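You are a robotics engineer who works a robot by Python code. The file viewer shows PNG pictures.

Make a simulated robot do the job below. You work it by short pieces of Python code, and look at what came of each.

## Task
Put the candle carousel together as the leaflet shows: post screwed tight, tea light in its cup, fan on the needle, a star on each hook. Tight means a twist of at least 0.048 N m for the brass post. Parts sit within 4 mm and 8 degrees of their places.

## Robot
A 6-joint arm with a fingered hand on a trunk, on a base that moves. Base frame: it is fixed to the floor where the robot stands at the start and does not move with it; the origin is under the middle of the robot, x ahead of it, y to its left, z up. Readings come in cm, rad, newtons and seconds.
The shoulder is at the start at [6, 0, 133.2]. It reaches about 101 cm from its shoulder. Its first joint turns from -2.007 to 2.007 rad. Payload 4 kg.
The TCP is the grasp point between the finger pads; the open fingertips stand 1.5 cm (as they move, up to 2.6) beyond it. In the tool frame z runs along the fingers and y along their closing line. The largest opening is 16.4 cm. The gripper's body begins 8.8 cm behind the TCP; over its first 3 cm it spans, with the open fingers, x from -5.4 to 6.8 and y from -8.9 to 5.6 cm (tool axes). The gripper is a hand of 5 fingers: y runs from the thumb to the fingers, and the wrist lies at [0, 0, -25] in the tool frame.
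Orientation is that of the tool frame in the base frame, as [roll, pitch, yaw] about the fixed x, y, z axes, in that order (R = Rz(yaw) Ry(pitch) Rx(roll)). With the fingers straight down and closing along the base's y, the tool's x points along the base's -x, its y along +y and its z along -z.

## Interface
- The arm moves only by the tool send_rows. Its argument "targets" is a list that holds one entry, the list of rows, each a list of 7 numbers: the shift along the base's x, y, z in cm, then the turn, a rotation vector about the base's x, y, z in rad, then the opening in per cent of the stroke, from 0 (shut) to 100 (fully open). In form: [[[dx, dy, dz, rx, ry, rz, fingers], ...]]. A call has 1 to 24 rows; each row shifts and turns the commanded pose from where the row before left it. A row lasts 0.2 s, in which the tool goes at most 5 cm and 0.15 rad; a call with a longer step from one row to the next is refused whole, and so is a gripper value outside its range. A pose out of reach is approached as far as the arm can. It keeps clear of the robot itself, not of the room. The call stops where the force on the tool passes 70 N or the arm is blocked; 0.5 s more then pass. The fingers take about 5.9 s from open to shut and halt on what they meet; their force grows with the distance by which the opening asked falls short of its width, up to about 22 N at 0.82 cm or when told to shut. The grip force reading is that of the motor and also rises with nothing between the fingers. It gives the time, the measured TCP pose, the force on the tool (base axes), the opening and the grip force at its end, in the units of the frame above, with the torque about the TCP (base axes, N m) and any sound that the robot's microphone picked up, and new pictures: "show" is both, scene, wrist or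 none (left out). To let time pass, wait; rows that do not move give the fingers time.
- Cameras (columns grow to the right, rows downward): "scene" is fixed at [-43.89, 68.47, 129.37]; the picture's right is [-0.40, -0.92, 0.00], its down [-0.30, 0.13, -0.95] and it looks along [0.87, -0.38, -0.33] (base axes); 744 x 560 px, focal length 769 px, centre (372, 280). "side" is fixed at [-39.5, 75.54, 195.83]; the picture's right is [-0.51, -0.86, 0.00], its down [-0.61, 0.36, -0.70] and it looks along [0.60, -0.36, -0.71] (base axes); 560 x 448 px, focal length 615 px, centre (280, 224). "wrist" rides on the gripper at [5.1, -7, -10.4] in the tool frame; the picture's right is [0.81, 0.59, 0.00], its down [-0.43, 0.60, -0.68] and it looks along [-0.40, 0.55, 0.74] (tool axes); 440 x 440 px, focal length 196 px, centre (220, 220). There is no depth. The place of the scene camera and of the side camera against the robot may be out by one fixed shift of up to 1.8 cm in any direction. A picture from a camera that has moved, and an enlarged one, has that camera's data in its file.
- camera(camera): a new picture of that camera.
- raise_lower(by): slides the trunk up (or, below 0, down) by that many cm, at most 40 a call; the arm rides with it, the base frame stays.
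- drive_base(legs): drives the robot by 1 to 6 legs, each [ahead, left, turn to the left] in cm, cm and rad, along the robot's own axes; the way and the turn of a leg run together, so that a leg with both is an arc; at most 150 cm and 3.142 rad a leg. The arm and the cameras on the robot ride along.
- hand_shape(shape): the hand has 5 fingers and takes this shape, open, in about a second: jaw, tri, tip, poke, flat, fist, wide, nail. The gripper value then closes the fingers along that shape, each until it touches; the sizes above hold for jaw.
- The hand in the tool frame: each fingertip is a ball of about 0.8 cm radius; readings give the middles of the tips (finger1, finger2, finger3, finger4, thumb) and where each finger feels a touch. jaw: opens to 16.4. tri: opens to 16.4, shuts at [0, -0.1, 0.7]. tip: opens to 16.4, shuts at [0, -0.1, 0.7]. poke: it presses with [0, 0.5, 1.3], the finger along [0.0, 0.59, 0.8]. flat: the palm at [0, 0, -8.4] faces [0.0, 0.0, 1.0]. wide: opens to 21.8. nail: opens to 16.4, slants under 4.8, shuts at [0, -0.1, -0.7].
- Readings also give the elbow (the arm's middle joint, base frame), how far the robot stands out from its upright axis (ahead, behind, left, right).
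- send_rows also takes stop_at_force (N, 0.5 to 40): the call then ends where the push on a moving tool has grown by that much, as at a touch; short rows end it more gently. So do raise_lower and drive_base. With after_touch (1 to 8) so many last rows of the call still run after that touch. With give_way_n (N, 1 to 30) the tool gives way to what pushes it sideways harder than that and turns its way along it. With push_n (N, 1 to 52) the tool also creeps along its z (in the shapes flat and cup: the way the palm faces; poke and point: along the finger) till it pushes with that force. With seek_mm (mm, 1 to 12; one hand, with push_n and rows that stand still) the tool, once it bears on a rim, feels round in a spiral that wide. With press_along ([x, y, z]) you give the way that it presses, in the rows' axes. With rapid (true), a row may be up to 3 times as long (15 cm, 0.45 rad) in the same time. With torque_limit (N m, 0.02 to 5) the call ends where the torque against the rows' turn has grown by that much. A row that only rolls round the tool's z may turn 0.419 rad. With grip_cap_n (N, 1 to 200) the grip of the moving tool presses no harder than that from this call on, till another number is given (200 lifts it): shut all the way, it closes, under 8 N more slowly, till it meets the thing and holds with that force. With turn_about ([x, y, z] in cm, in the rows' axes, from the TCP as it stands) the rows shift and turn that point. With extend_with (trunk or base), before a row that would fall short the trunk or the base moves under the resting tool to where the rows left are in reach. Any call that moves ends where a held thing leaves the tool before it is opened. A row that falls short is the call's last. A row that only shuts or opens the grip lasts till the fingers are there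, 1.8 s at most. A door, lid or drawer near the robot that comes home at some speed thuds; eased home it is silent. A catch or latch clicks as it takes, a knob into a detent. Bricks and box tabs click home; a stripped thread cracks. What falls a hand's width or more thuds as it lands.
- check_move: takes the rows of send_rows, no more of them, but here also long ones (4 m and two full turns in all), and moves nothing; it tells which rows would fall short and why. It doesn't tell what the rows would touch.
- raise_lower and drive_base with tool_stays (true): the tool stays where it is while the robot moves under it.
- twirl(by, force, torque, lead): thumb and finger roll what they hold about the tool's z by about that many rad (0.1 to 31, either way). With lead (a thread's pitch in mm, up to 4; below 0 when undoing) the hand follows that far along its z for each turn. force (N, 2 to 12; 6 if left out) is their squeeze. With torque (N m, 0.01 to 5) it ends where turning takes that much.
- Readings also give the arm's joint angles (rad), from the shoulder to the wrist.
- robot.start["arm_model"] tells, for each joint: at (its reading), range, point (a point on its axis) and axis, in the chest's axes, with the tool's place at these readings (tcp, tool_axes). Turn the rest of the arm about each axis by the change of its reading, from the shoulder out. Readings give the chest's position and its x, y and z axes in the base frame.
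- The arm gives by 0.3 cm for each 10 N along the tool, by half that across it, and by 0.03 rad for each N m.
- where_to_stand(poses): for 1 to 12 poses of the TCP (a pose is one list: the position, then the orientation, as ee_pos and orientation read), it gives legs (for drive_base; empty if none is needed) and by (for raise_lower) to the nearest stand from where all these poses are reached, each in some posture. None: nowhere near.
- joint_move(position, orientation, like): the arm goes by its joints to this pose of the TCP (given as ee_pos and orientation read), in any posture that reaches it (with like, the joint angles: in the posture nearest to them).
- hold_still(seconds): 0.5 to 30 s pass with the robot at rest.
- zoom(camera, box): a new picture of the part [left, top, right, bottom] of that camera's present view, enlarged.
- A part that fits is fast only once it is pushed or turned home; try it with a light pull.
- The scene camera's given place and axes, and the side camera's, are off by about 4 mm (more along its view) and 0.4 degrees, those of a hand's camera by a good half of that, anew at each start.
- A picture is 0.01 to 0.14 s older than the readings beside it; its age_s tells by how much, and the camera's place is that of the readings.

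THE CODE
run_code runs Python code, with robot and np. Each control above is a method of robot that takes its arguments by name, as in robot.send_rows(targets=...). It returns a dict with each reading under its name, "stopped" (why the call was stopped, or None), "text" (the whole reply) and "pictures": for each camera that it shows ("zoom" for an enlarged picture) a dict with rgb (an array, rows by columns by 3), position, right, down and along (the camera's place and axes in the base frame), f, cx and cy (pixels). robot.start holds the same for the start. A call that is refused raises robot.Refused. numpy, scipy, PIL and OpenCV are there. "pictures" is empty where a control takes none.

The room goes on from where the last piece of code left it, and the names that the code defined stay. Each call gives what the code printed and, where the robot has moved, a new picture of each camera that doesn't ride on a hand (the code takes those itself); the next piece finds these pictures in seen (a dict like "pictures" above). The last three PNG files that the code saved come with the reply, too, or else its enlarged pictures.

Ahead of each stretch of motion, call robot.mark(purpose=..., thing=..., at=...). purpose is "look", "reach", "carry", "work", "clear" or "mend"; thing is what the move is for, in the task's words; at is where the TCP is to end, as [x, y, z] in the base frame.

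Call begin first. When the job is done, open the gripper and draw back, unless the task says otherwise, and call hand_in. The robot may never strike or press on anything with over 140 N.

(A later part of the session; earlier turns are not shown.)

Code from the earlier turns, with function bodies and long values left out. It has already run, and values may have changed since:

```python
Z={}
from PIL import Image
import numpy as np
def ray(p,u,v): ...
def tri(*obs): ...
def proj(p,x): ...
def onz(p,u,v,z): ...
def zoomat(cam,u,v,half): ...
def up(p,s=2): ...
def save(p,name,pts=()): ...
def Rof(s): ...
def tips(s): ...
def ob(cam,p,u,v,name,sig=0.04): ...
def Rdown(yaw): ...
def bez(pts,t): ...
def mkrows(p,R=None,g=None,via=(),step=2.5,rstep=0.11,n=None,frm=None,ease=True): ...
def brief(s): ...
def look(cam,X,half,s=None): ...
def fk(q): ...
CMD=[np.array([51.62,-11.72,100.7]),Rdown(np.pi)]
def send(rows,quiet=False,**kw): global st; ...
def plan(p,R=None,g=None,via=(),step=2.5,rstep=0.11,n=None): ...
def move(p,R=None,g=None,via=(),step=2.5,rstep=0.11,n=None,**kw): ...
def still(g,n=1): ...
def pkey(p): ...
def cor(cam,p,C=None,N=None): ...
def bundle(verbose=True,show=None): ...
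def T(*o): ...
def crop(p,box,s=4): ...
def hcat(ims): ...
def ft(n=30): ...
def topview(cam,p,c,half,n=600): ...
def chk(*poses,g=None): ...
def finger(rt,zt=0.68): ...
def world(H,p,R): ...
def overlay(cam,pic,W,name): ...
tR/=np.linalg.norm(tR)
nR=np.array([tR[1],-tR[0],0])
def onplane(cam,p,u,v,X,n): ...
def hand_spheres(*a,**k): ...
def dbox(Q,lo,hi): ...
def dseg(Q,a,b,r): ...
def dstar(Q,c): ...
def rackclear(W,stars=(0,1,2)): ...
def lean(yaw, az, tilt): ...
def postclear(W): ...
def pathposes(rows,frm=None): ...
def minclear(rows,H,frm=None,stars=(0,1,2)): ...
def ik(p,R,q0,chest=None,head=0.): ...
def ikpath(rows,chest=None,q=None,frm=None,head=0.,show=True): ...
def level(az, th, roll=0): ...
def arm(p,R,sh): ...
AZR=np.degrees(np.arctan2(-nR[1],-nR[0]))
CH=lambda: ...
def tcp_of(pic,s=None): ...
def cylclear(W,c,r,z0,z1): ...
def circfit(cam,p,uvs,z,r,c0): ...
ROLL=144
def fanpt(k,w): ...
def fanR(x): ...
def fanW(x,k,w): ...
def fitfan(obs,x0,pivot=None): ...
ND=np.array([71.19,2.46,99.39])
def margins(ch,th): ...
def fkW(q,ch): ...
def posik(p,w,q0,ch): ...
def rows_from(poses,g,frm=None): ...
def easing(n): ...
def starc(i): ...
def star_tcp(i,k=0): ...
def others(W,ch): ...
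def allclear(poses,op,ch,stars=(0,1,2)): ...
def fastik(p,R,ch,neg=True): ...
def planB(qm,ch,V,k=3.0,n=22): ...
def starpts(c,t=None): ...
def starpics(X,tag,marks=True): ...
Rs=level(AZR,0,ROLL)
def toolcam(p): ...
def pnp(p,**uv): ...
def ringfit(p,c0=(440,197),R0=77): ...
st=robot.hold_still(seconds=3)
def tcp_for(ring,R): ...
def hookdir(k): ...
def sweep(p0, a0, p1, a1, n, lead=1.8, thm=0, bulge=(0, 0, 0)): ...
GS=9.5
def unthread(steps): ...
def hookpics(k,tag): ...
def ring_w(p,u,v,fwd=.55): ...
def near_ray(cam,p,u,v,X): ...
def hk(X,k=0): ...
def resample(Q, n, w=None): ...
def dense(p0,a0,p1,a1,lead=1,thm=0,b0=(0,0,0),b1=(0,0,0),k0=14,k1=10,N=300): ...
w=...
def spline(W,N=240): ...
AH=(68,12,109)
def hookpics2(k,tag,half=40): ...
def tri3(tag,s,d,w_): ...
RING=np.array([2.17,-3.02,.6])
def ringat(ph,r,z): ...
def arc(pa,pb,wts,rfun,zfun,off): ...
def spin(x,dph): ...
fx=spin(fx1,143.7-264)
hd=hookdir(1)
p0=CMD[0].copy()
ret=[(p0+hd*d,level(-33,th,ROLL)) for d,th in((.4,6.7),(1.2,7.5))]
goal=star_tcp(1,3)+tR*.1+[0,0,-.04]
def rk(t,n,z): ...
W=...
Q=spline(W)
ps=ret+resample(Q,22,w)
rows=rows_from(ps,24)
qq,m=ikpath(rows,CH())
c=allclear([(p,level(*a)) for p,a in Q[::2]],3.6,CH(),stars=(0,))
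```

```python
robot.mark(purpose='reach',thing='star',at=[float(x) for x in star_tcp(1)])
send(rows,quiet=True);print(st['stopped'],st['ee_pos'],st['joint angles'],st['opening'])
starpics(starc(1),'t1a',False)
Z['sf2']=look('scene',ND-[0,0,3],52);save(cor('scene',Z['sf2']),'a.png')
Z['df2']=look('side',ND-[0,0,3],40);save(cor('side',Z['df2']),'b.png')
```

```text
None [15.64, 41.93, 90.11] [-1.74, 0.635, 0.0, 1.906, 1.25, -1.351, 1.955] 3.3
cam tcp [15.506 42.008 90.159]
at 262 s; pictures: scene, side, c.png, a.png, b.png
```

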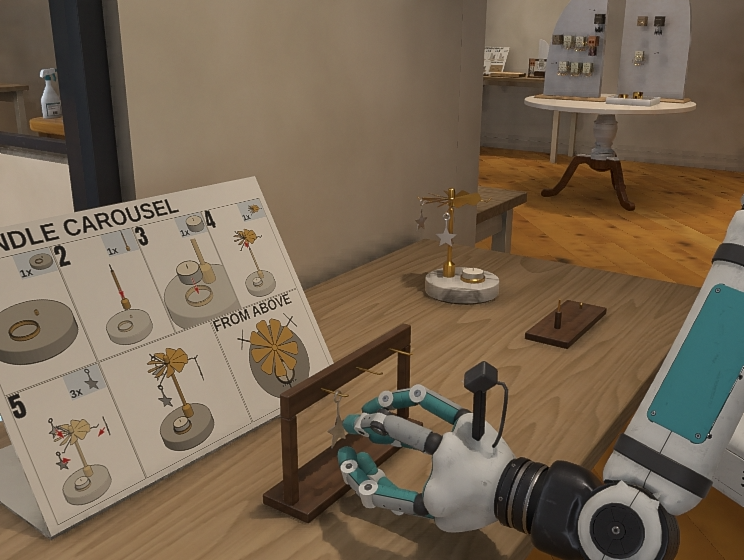

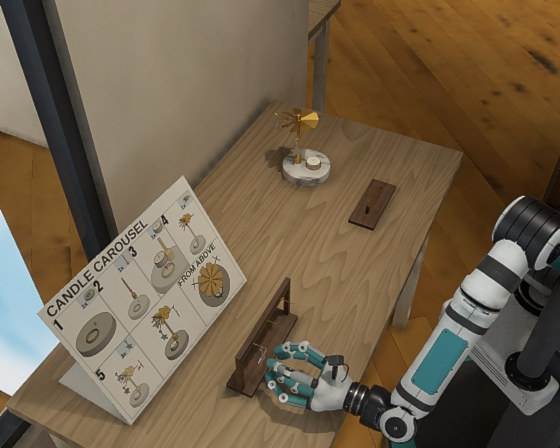

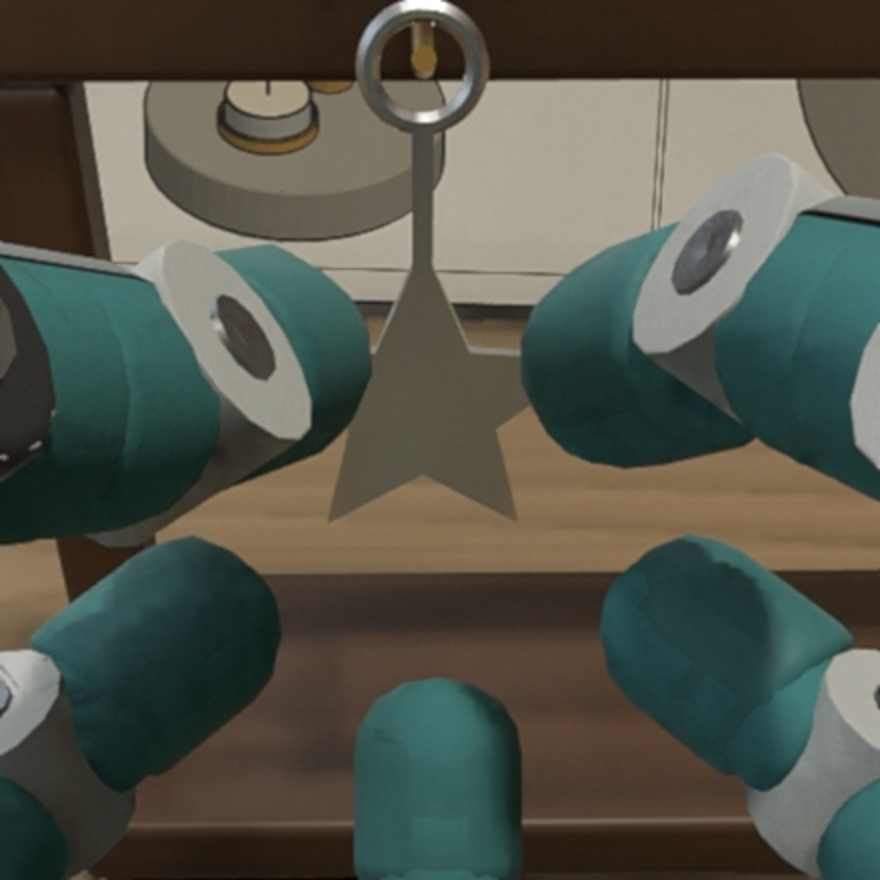

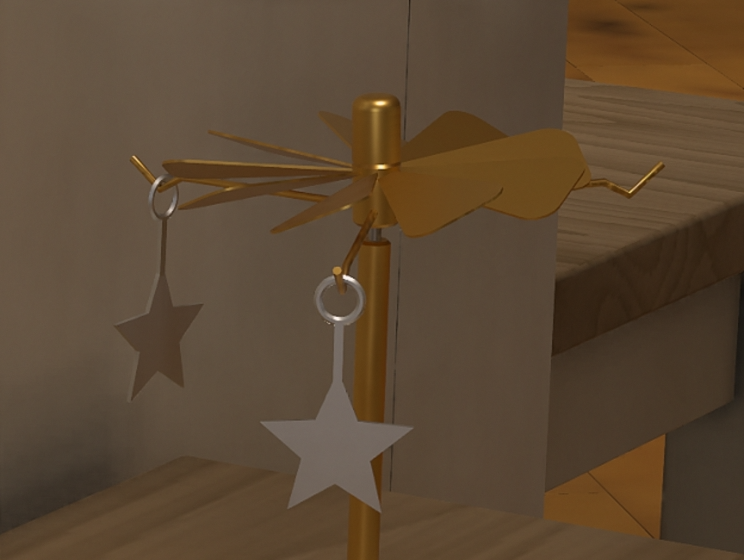

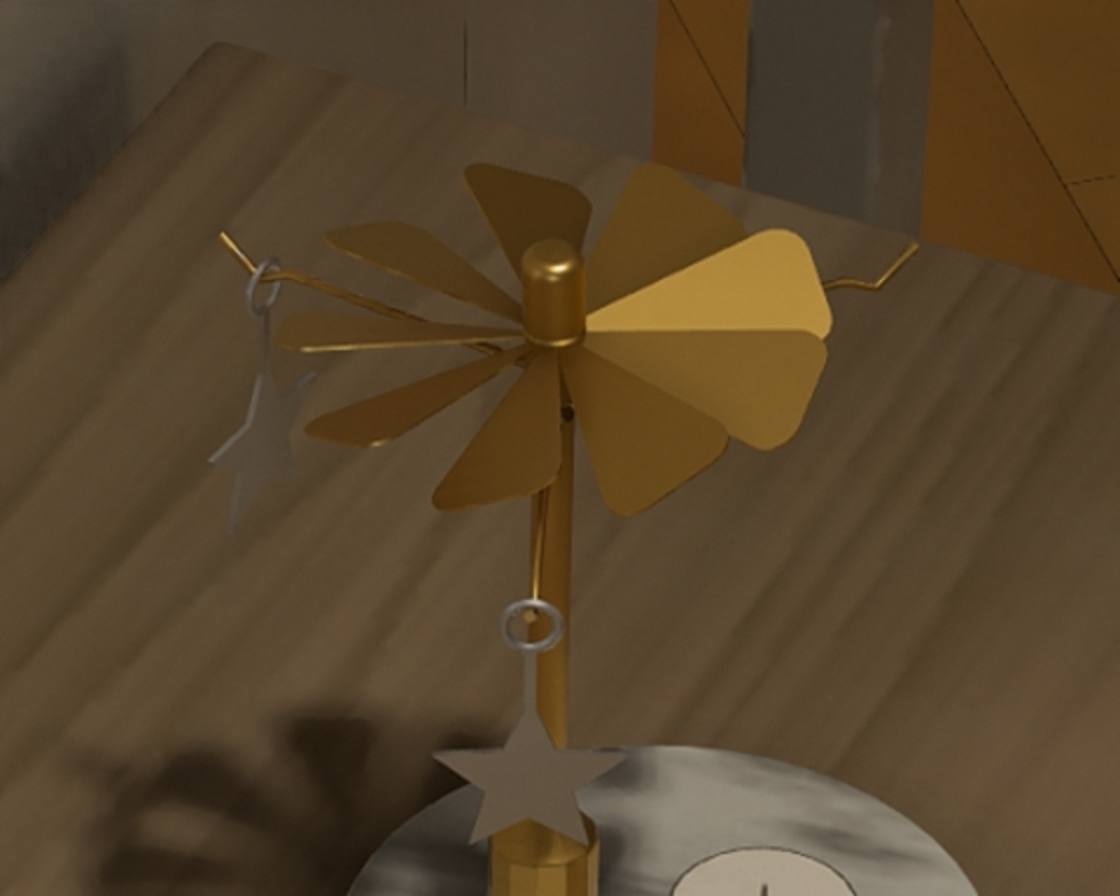

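```python
fx2=fitfan([('scene',Z['sf2'],337,271,1,'t'),('scene',Z['sf2'],662,165,2,'t'),('scene',Z['sf2'],629,193,2,'v'),('scene',Z['sf2'],133,158,0,'t'),('scene',Z['sf2'],161,189,0,'v'),('scene',Z['sf2'],377,97,0,'top'),
 ('side',Z['df2'],529,616,1,'t'),('side',Z['df2'],916,244,2,'t'),('side',Z['df2'],876,286,2,'v'),('side',Z['df2'],222,234,0,'t'),('side',Z['df2'],552,258,0,'top')],fx,pivot=1.57)
fx=fx2.copy()
for k in range(3): print(k,[fanW(fx,k,w_) for w_ in 'tv'])
x,rg=pnp(Z['wt1a'],ring=(422.5,64),nUL=(377,354),nUR=(469,354),nLL=(348,430),nLR=(497,430),nB=(423,475),lL=(327,523),lR=(517,523))
assert abs(x[0]-3.5)<.3 and abs(x[1])<.3 and abs(x[2])<.2
d=-nR*(x[0]-.56)-tR*(x[1]-.02)+[0,0,x[2]-.1];p0=CMD[0].copy();print(d)
send(rows_from([(p0+d*f,Rs) for f in(.12,.36,.64,.88,1)],21),quiet=True);print(st['ee_pos'],st['stopped'])
starpics(starc(1),'t1b',False)
```

```text
fan top [ 71.221   2.573 100.988] tilt [-2.351  0.686] az 24.159338930849195 res [ 0.01  0.04 -0.01 -0.03 -0.01  0.04  0.03  0.01  0.02  0.01 -0.02 -0.03
  0.01  0.03  0.    0.01 -0.03  0.03  0.    0.02  0.01 -0.11  0.01  0.03
  0.02]
0 [array([78.179,  5.601, 98.278]), array([77.359,  5.209, 97.613])]
1 [array([64.981,  6.953, 98.38 ]), array([65.694,  6.404, 97.704])]
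2 [array([70.414, -5.143, 98.812]), array([70.496, -4.287, 98.085])]
star fwd,left,up [3.451 0.156 0.074] roll,pitch(top fwd),yaw [-0.039 -0.862  0.106] ring [3.397 0.159 3.703] rms 0.8
[ 2.37   1.661 -0.026]
[18.05, 43.57, 89.9] None
cam tcp [17.856 43.808 90.019]
at 263 s; pictures: scene, side, a.png, b.png, c.png
```

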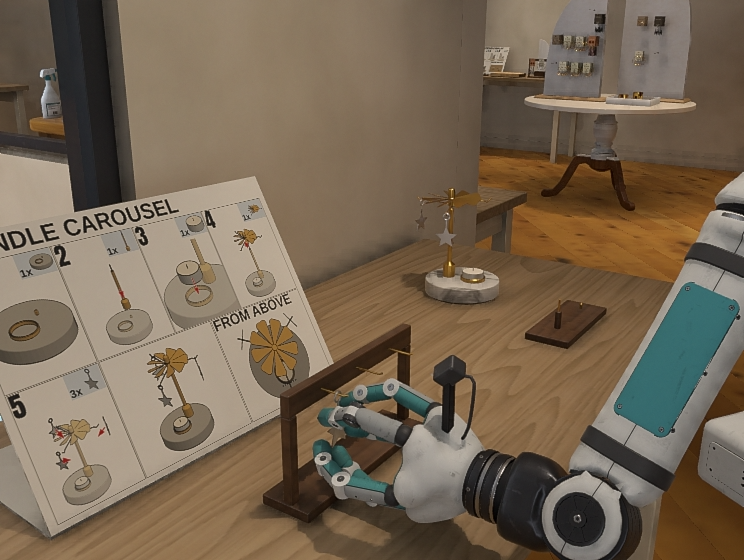

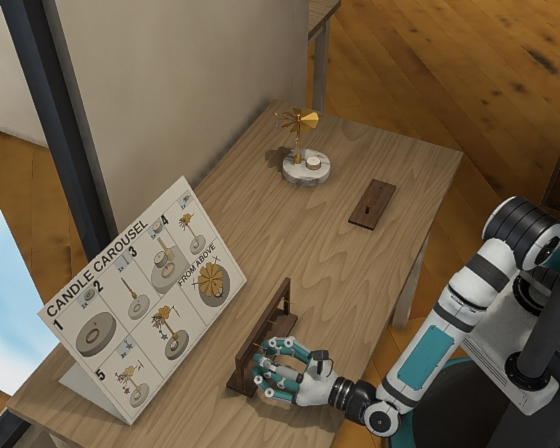

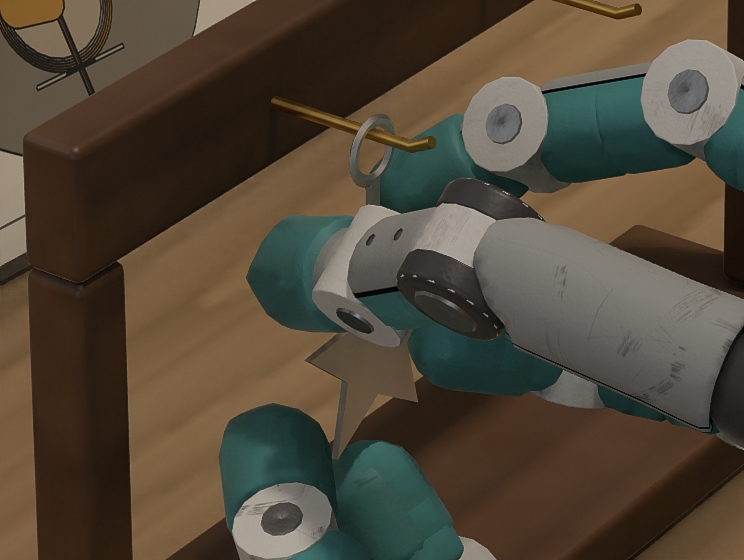

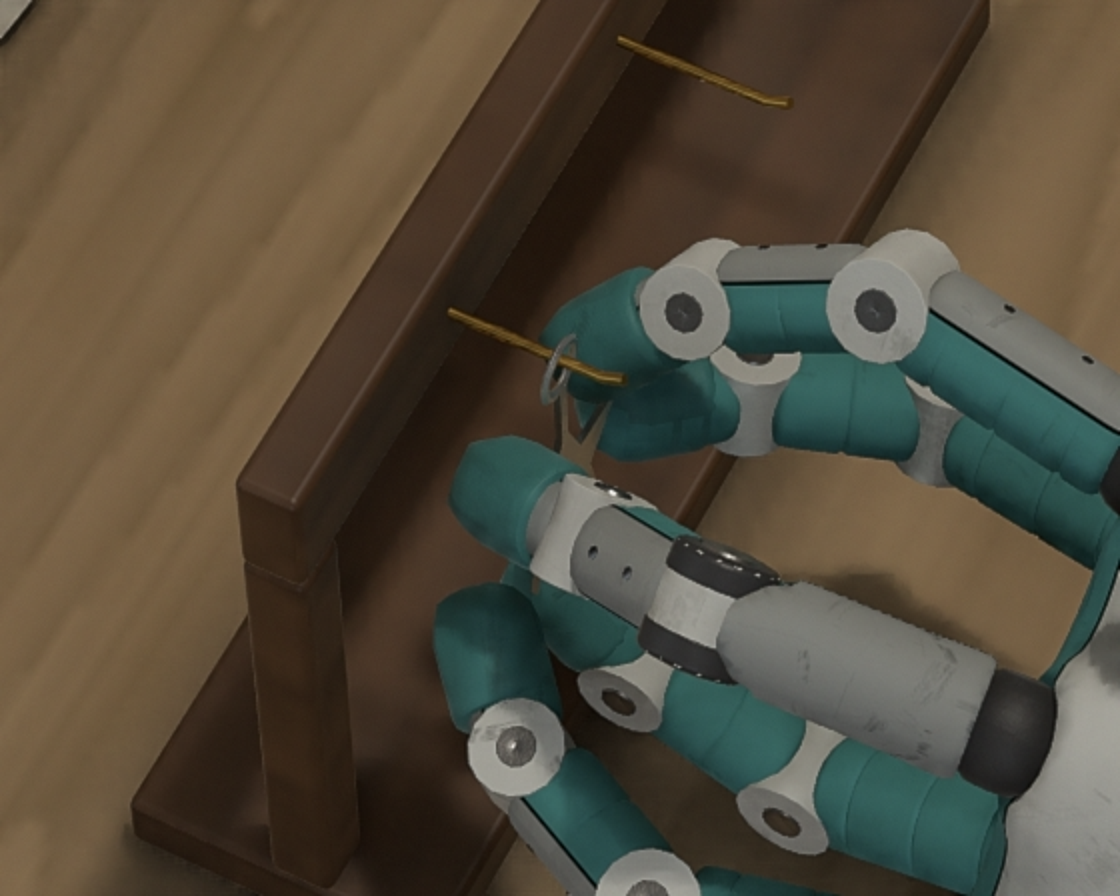

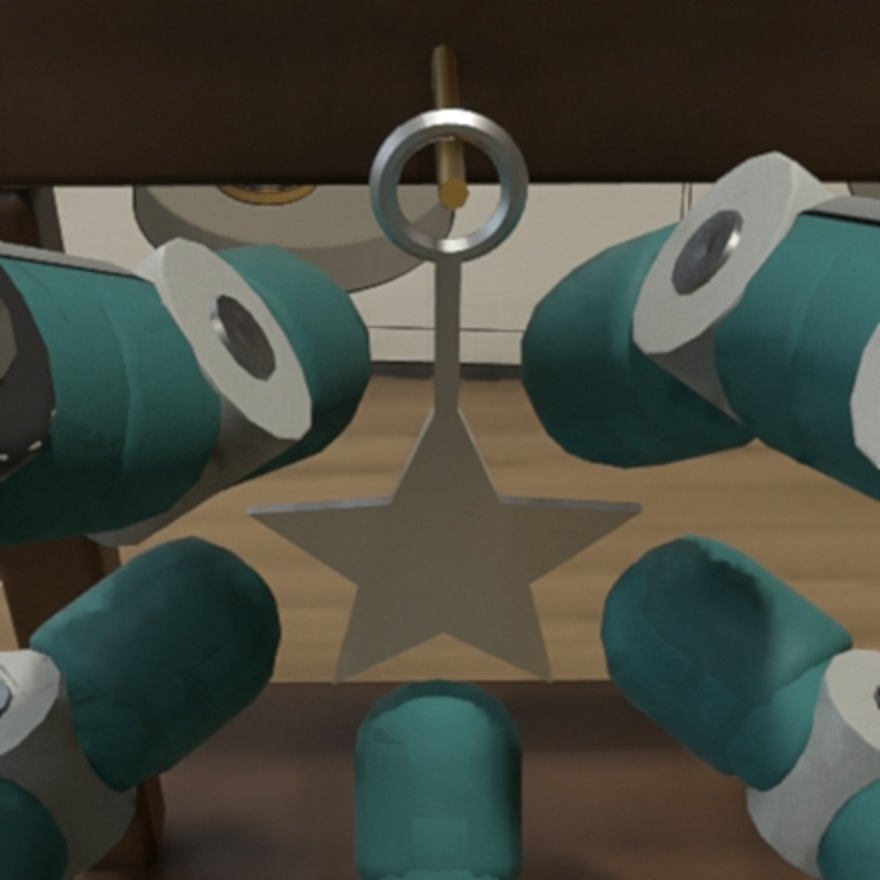

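```python
x,rg=pnp(Z['wt1b'],ring=(448.5,186),aL=(247,514),aR=(642,512),nUL=(391,504),nUR=(499,503),nLL=(358,584),nLR=(530,583),nB=(443,633),lL=(333,685),lR=(552,684))
assert abs(x[0]-.6)<.15 and abs(x[1])<.15 and abs(x[2])<.2
d=-nR*(x[0]-.6)*.7-tR*x[1]*.7+[0,0,x[2]*.7];print(d)
rows=[[*map(float,d/2),0,0,0,19.],[*map(float,d/2),0,0,0,16.],[0,0,0,0,0,0,13.5]]
send(rows,quiet=True,grip_cap_n=2);print(st['ee_pos'],st['stopped'],st['opening'],st['fingertips'])
starpics(starc(1),'t1c',False)
```

```text
star fwd,left,up [ 0.643 -0.046  0.12 ] roll,pitch(top fwd),yaw [-0.103 -0.219  0.463] ring [ 0.629 -0.039  3.75 ] rms 0.9
[ 0.042 -0.011  0.084]
[18.0, 43.52, 90.07] None 2.42 [[1.71, -0.49, 0.57], [1.09, 1.51, 0.51], [-1.08, 1.5, 0.54], [-1.71, -0.57, 0.55], [-0.03, -1.81, 0.62]]
cam tcp [17.856 43.728 90.129]
at 265 s; pictures: scene, side, a.png, b.png, c.png
```

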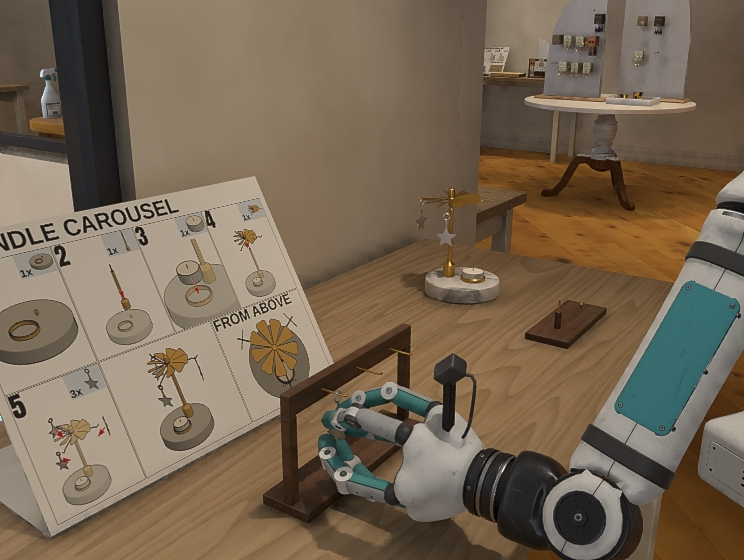

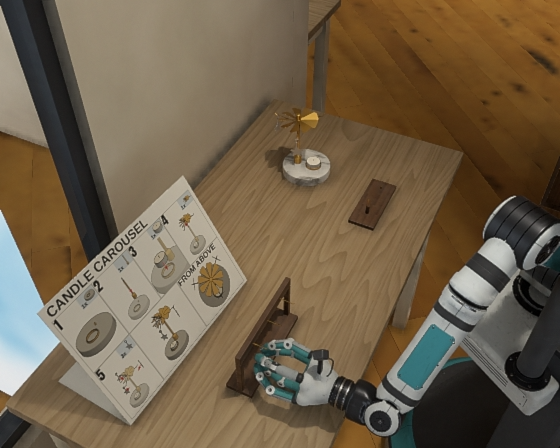

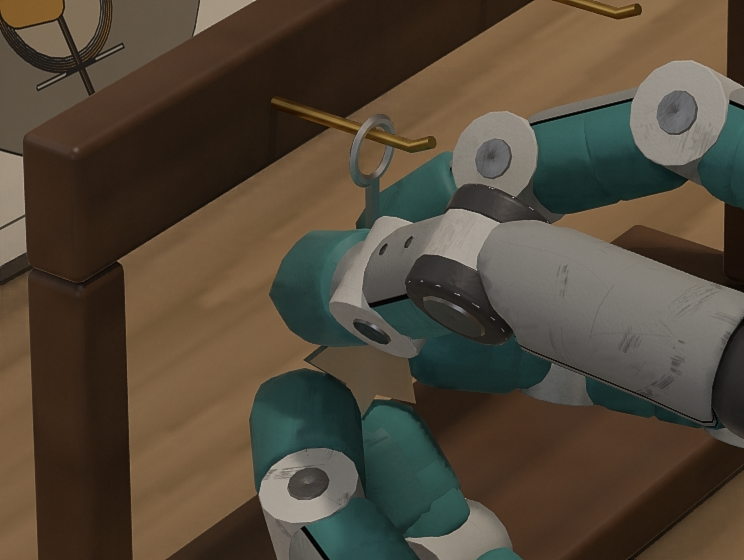

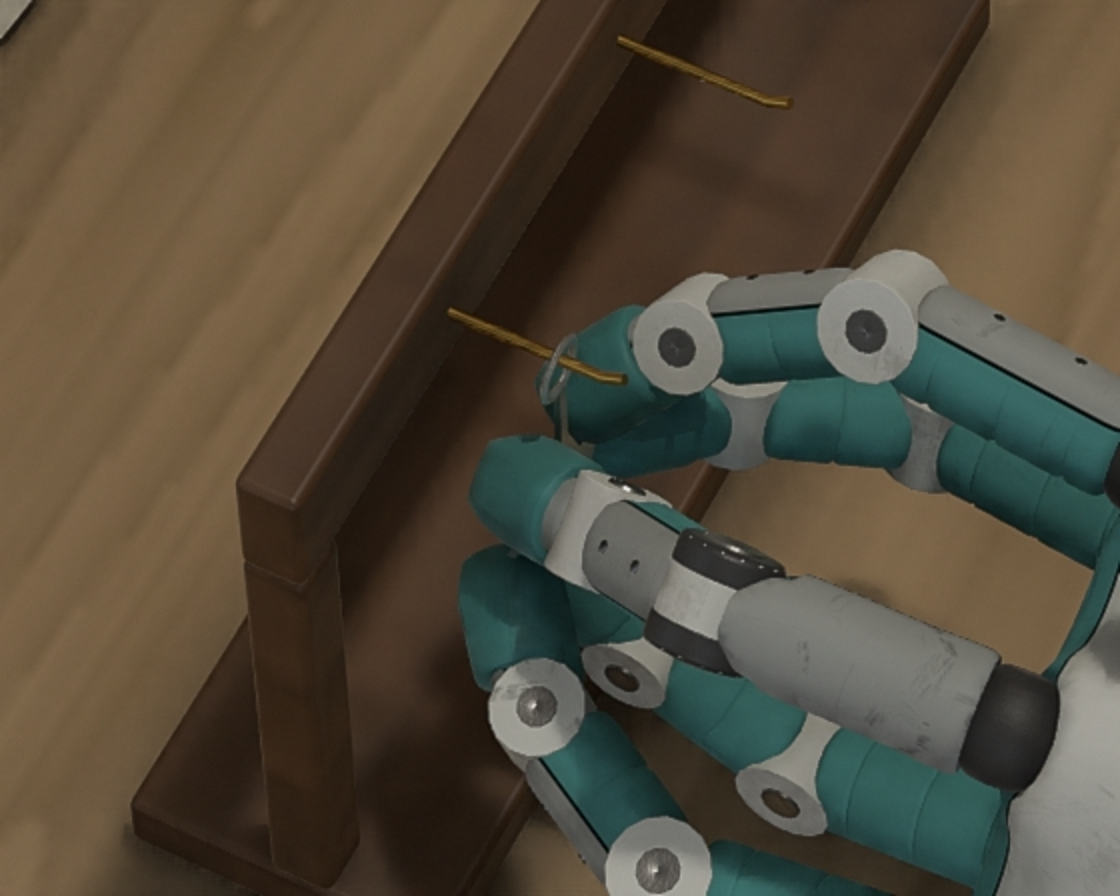

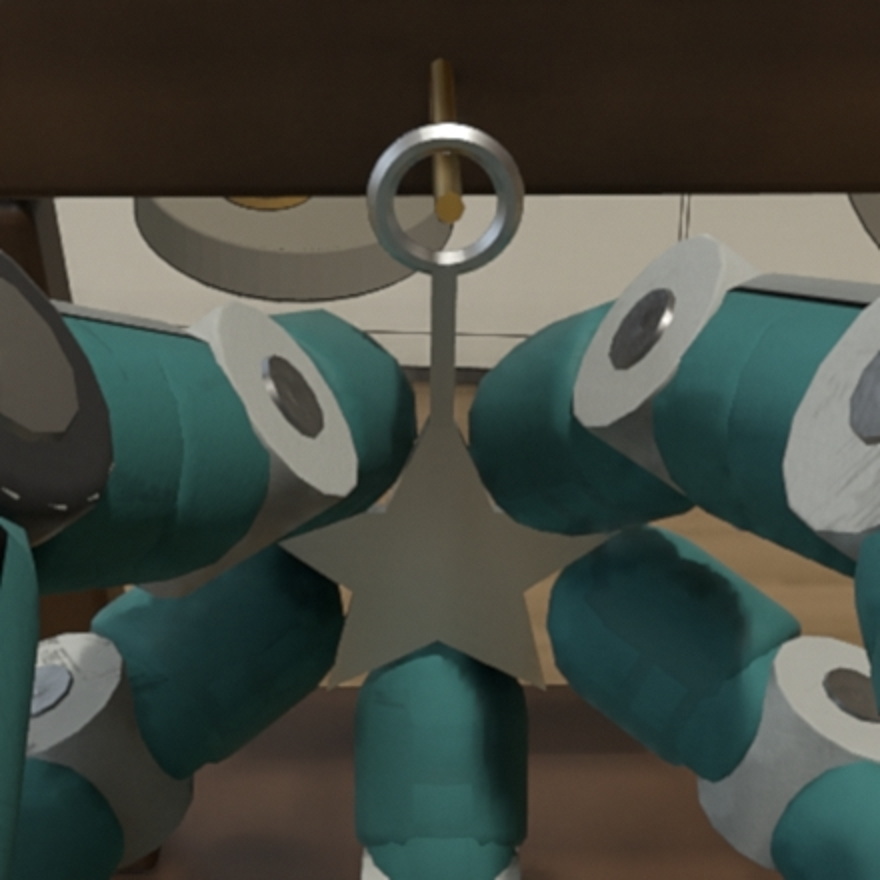

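```python
x,rg=pnp(Z['wt1c'],ring=(445,199),nUL=(386,513),nUR=(494,513),nLL=(353,592),nLR=(524,592),nB=(438,641),lL=(329,690),lR=(546,691))
send([[0,0,0,0,0,0,GS]],quiet=True,grip_cap_n=2);print(st['opening'],st['grip_force'],st.get('touch'))
starpics(starc(1),'t1d',False)
```

```text
star fwd,left,up [0.652 0.    0.015] roll,pitch(top fwd),yaw [ 0.175 -0.445  0.049] ring [ 0.623 -0.011  3.645] rms 0.9
1.92 2.3 [[0.98, -0.28, 0.7], [0.67, 0.91, 0.69], [-0.73, 0.94, 0.73], [-1.02, -0.37, 0.69], [0.03, -1.09, 0.77]]
cam tcp [17.849 43.736 90.147]
at 266 s; pictures: scene, side, a.png, b.png, c.png
```

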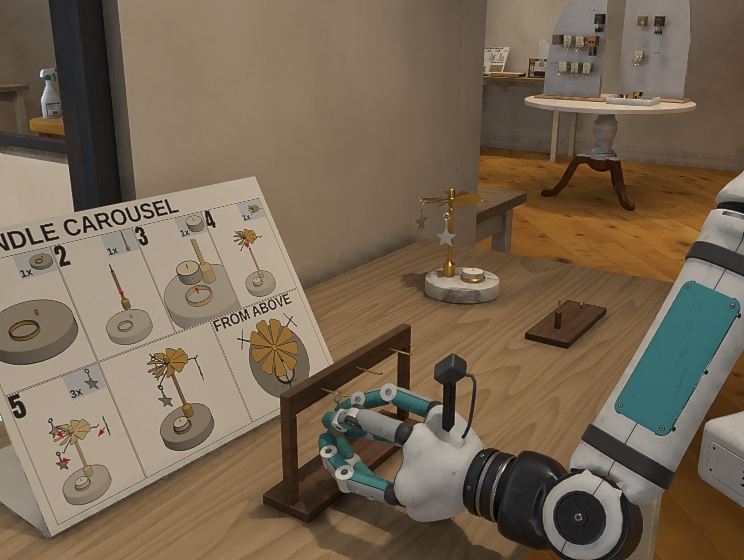

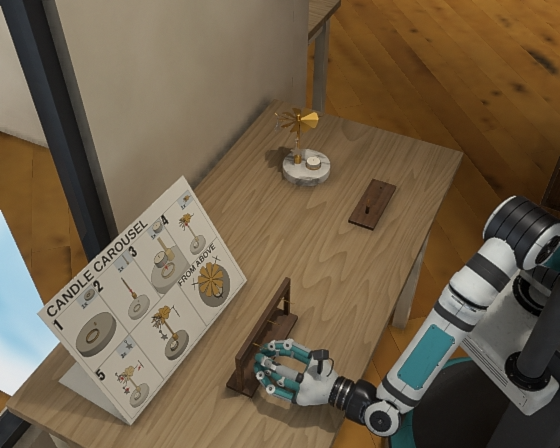

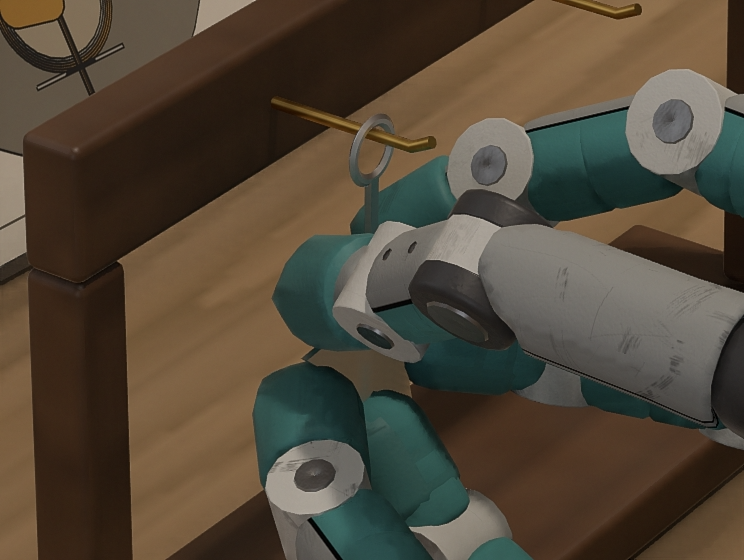

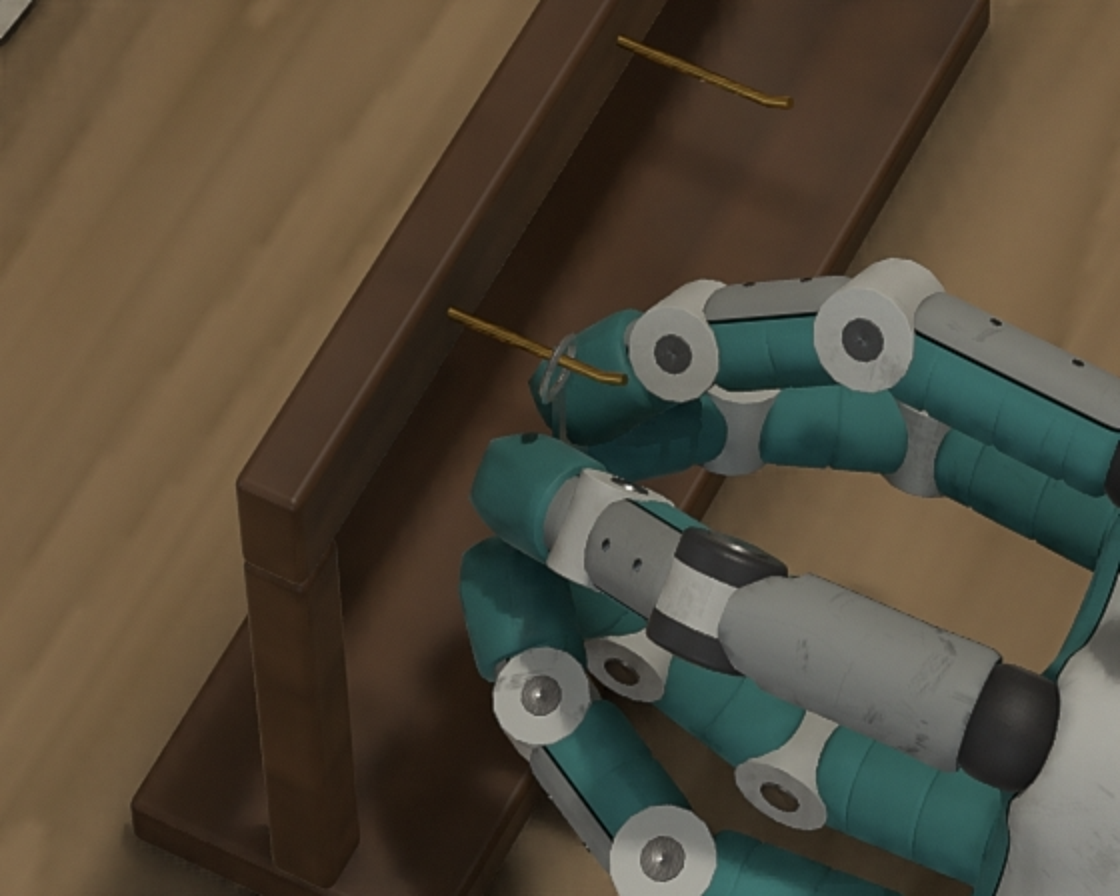

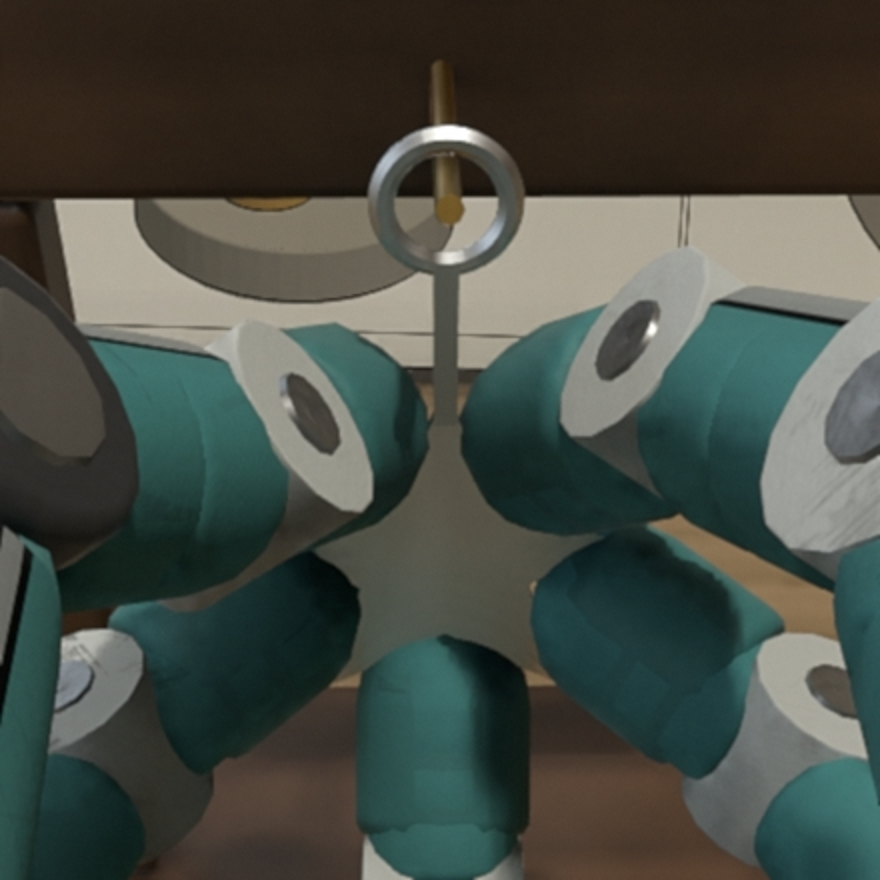

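```python
Rend=level(36,3,144);pend=tcp_for(ringat(216,6.8,97.55),Rend);print(pend)
robot.mark(purpose='carry',thing='star',at=[float(x) for x in pend])
ps=unthread([(0,.04,0,0),(0,.12,0,0),(.1,.12,0,0),(.3,0,0,0),(.4,.02,0,0),(.3,.14,0,0),(.4,.14,0,0),(.8,.1,0,.5),(1.1,.05,.1,1.5)])
send(rows_from(ps,GS),quiet=True,grip_cap_n=2.6);print(st['stopped'],st['opening'],st['grip_force'],st.get('touch'))
starpics(starc(1)+nR*2,'t1e',False)
tip2=fanW(fx,2,'t');val2=fanW(fx,2,'v');hd=hookdir(2);seg=(tip2-val2)/np.linalg.norm(tip2-val2)
hover=tip2+seg*1.3+hd*1.0
pH=tcp_for(hover,level(*AH));print(hover,pH);p0=CMD[0].copy()
W=[(p0,(AZR,1.5,ROLL)),(p0+nR*1.6+tR*4.5+[0,0,.7],(30,4,ROLL)),(rk(13,4.5,94),(22,7,ROLL)),([43.5,18,96.8],(19,9,140)),([56.5,1.5,97.6],(34,10,126)),([65.3,-9.6,97.4],(58,11.5,113)),(pH,AH)]
Q=spline(W)
ps=resample(Q,24,[.35,.7,.95]+[1]*16+[.95,.85,.65,.42,.2]);rows=rows_from(ps,GS)
qq,m=ikpath(rows,CH(),show=False);c=allclear([(p,level(*a)) for p,a in Q[::2]],2,CH(),stars=());print(qq,m,c,max(np.linalg.norm(r[:3]) for r in rows),max(np.linalg.norm(r[3:6]) for r in rows))
print('ring r',np.round([np.linalg.norm((p+R@RING-ND)[:2]) for p,R in ps[-10:]],1))
```

```text
[65.058 -2.019 93.868]
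None 1.93 2.7 [[1.0, -0.3, 0.6], [0.74, 0.85, 0.72], [-0.69, 0.85, 0.76], [-1.07, -0.26, 0.56], [0.0, -1.1, 0.74]]
cam tcp [15.097 41.762 90.961]
[70.224 -7.127 99.651] [71.76  -9.062 96.807]
[ 0.182  0.666  0.     1.481 -1.641 -1.289  2.929] 0.07296386548642442 {'bar': 4.2, 'up': 4.2, 'foot': 5.7, 'pins': 2.15, 'table': 2.84, 'leaf': 15.6, 'box': 13.5, 'peg': 5.5, 'fan': 1.67, 'base': 7.24} 4.471679813661773 0.12826012717057542
ring r [15.9 14.  12.9 12.5 12.4 12.3 11.4 10.5  9.9  9.6]
at 268 s; pictures: scene, side, a.png, b.png, c.png
```

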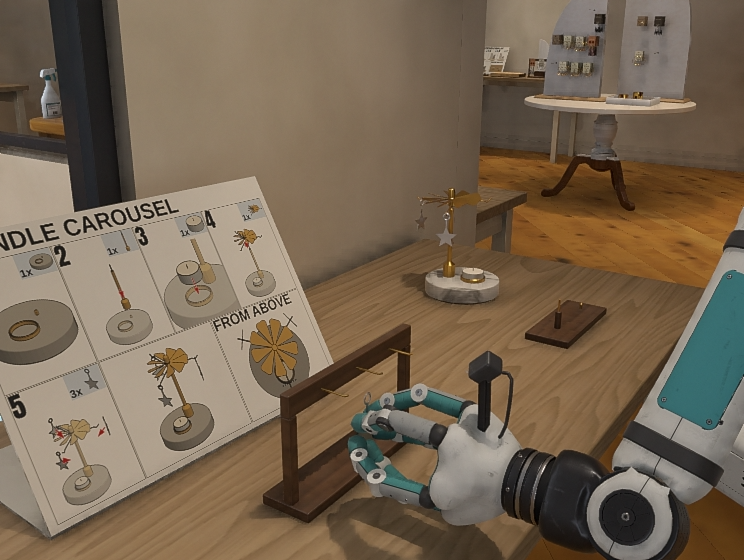

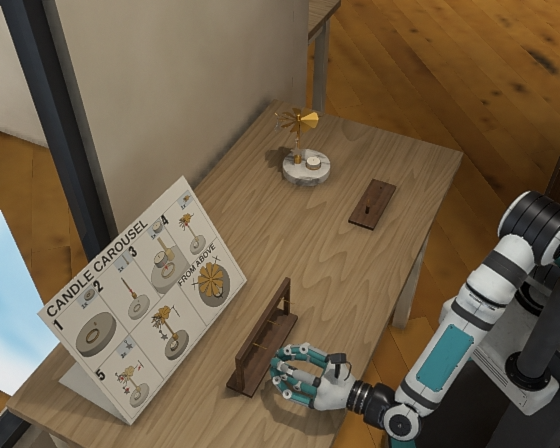

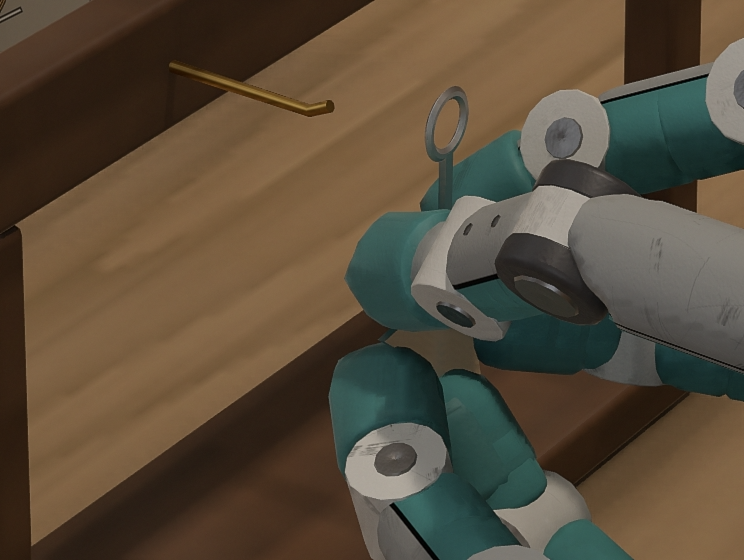

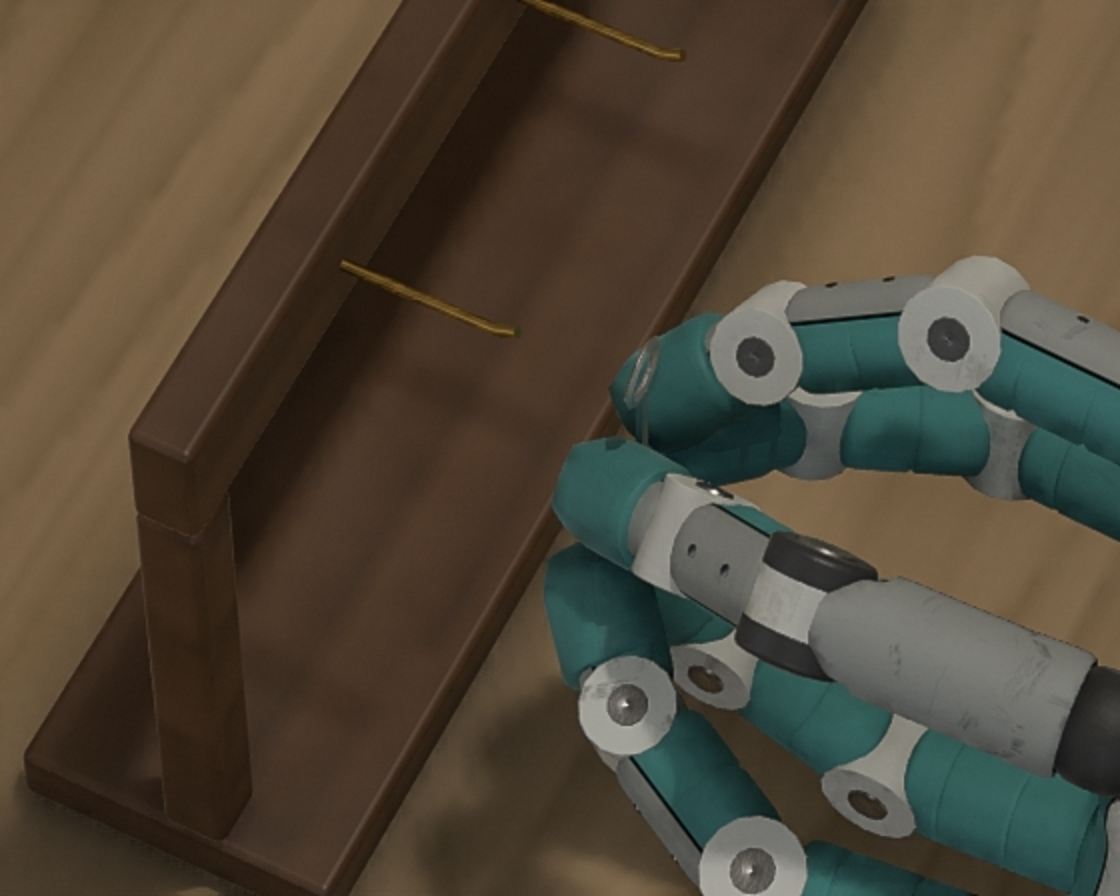

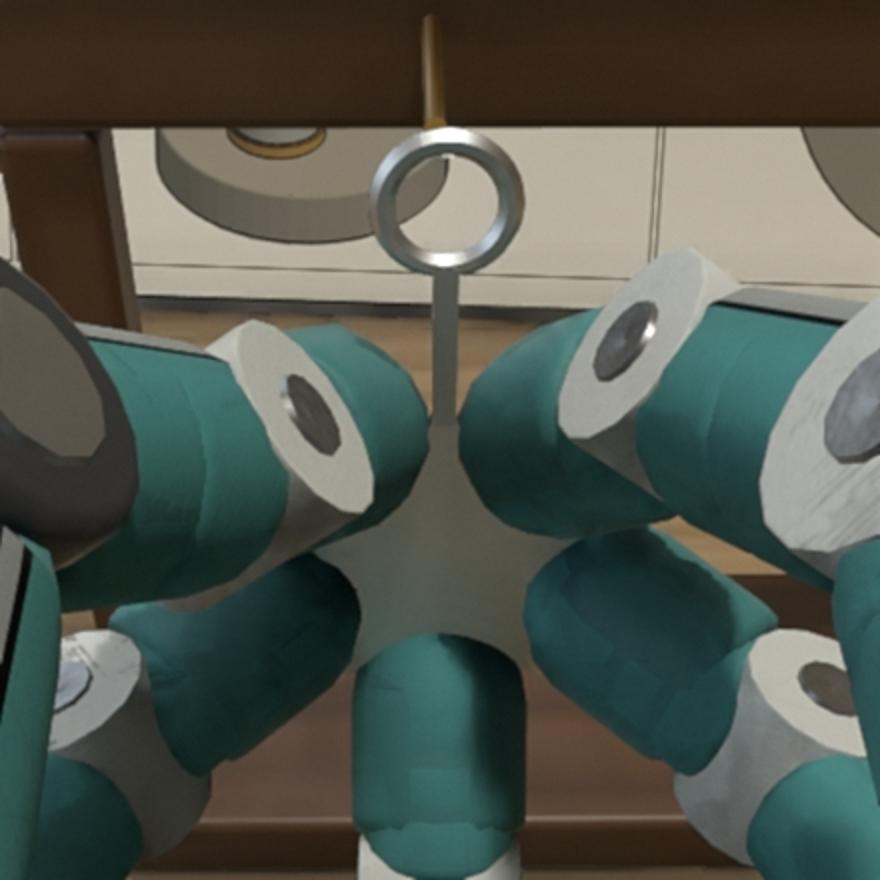

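```python
rg=tri3('t1e',(447,124),(641,372),(447,201));print(rg,Rof(st).T@(rg[0]-tcp_of(Z['wt1e'])))
rg2=T(('scene',Z['st2e'],444,139),('side',Z['dt2e'],637,369),('wrist',Z['wt2e'],444.5,197));print(Rof(st).T@(rg2[0]-tcp_of(Z['wt2e'])))
Z['wt1f']=up(robot.zoom(camera='wrist',box=[162,125,282,245])['pictures']['zoom'])
ims=[Z[k]['rgb'][100:780,260:630] for k in('wt2e','wk1b','wt1d','wt1e','wt1f')]
Image.fromarray(np.clip(np.hstack(ims).astype(float)*1.5,0,255).astype(np.uint8)).save('c.png')
Z['st1f']=look('scene',CMD[0]+[0,0,1],40);save(Z['st1f'],'a.png')
print(st['text'])
```

```text
(array([15.754, 42.12 , 94.617]), [0.05, 0.02, 0.05]) [ 2.192 -2.949  0.651]
[ 2.175 -2.983  0.725]
time_s: 268.2
ee_pos: [14.94, 41.68, 91.04]
orientation: [-1.603, -0.627, -0.994]
contact_force: [0.0, 0.0, -0.4]
wrist_torque: [0.0, 0.01, -0.01]
opening: 1.93
grip_force: 2.7
shape: jaw
fingertips: [[1.61, -0.49, 0.57], [1.06, 1.32, 0.59], [-1.0, 1.33, 0.64], [-1.62, -0.51, 0.57], [-0.01, -1.73, 0.57]]
touch: [[1.0, -0.3, 0.6], [0.74, 0.85, 0.72], [-0.69, 0.85, 0.76], [-1.07, -0.26, 0.56], [0.0, -1.1, 0.74]]
joint angles: [-1.752, 0.602, 0.0, 1.916, 1.274, -1.333, 1.925]
elbow: [-0.99, 1.89, 122.34]
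joints allow a turn about the tool's z of: [1.047, -4.887]
trunk travel left (down, up): [-48.0, 51.0]
robot x, y, heading: [-2.83, -20.76, -0.002]
stands out: [30.8, 32.0, 66.2, 30.8]
chest position: [-3.16, -20.73, 95.46]
chest axes: [[1.0, 0.0, 0.0007], [0.0, 1.0, -0.0026], [-0.0007, 0.0026, 1.0]]
at 268 s; pictures: c.png, a.png
```

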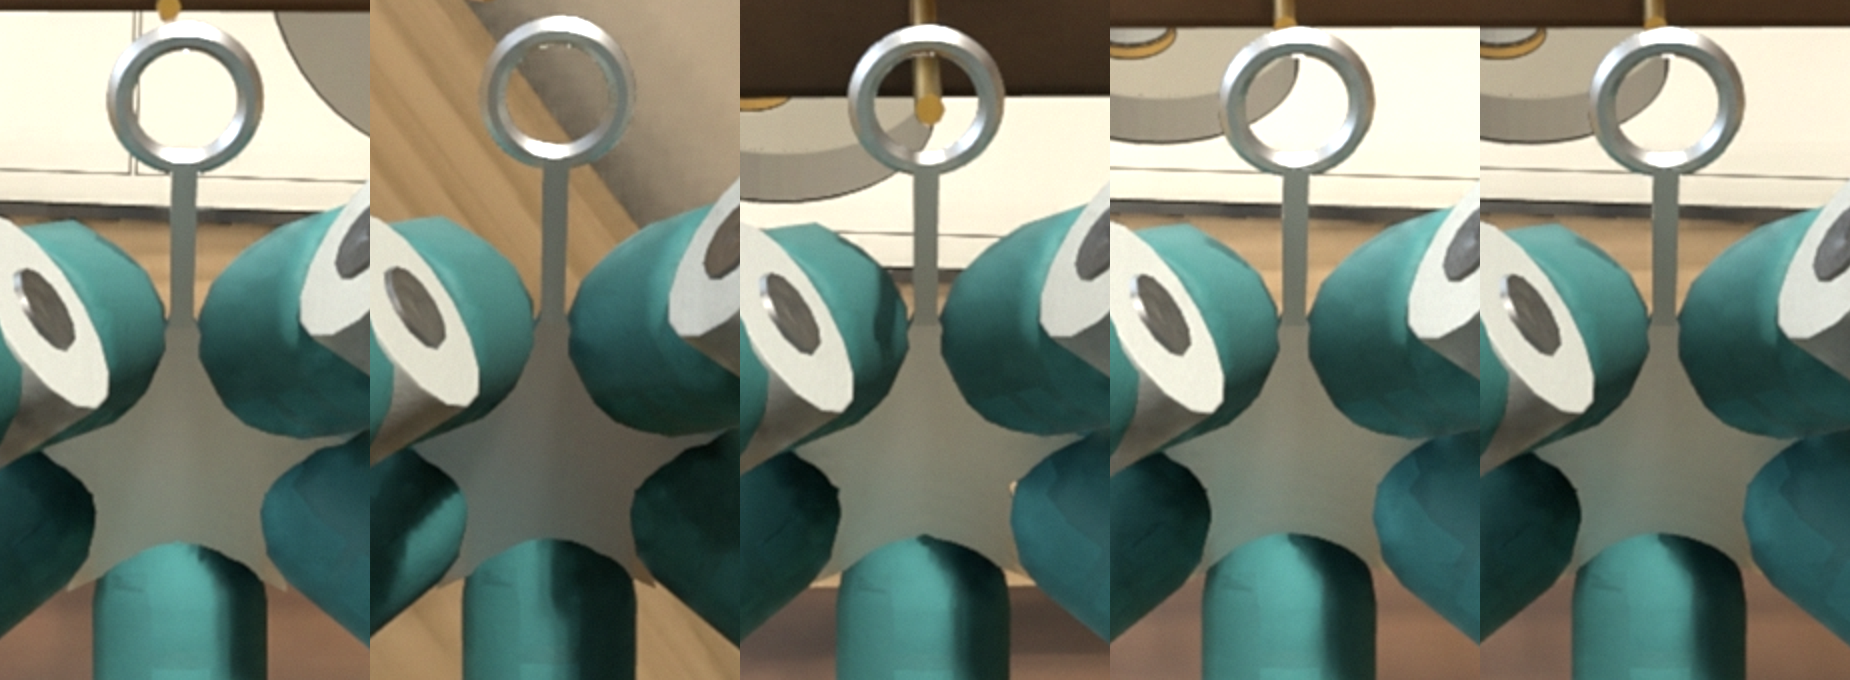

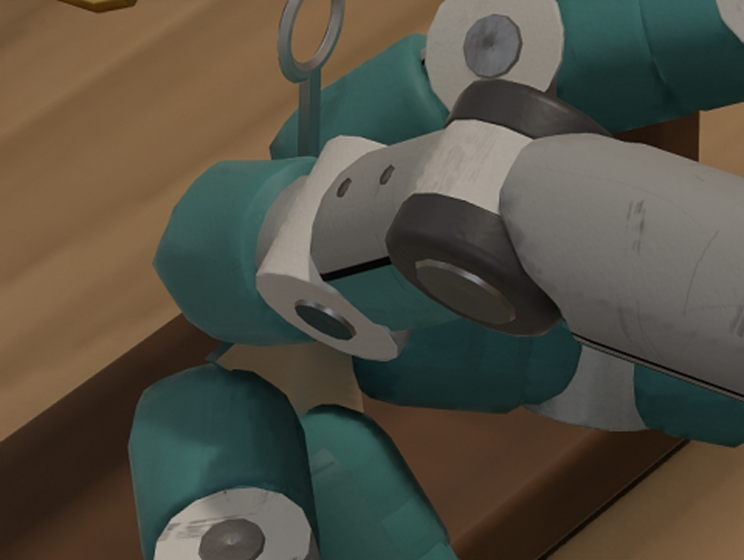

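```python
send(rows,quiet=True);print(st['stopped'],st['opening'],st['grip_force'],st.get('touch'),st['joint angles'])
hookpics2(2,'m1')
```

```text
None 1.93 2.9 [[1.01, -0.44, 0.75], [0.72, 0.79, 0.66], [-0.89, 0.7, 0.7], [-1.01, -0.36, 0.58], [-0.01, -1.08, 0.68]] [0.18, 0.656, 0.0, 1.499, -1.635, -1.286, 2.925]
cam tcp [71.825 -8.926 96.725] pred [array([358.013, 468.361]), array([307.891, 463.091]), array([ 399.922, -204.367])]
at 274 s; pictures: scene, side, a.png, b.png, c.png
```

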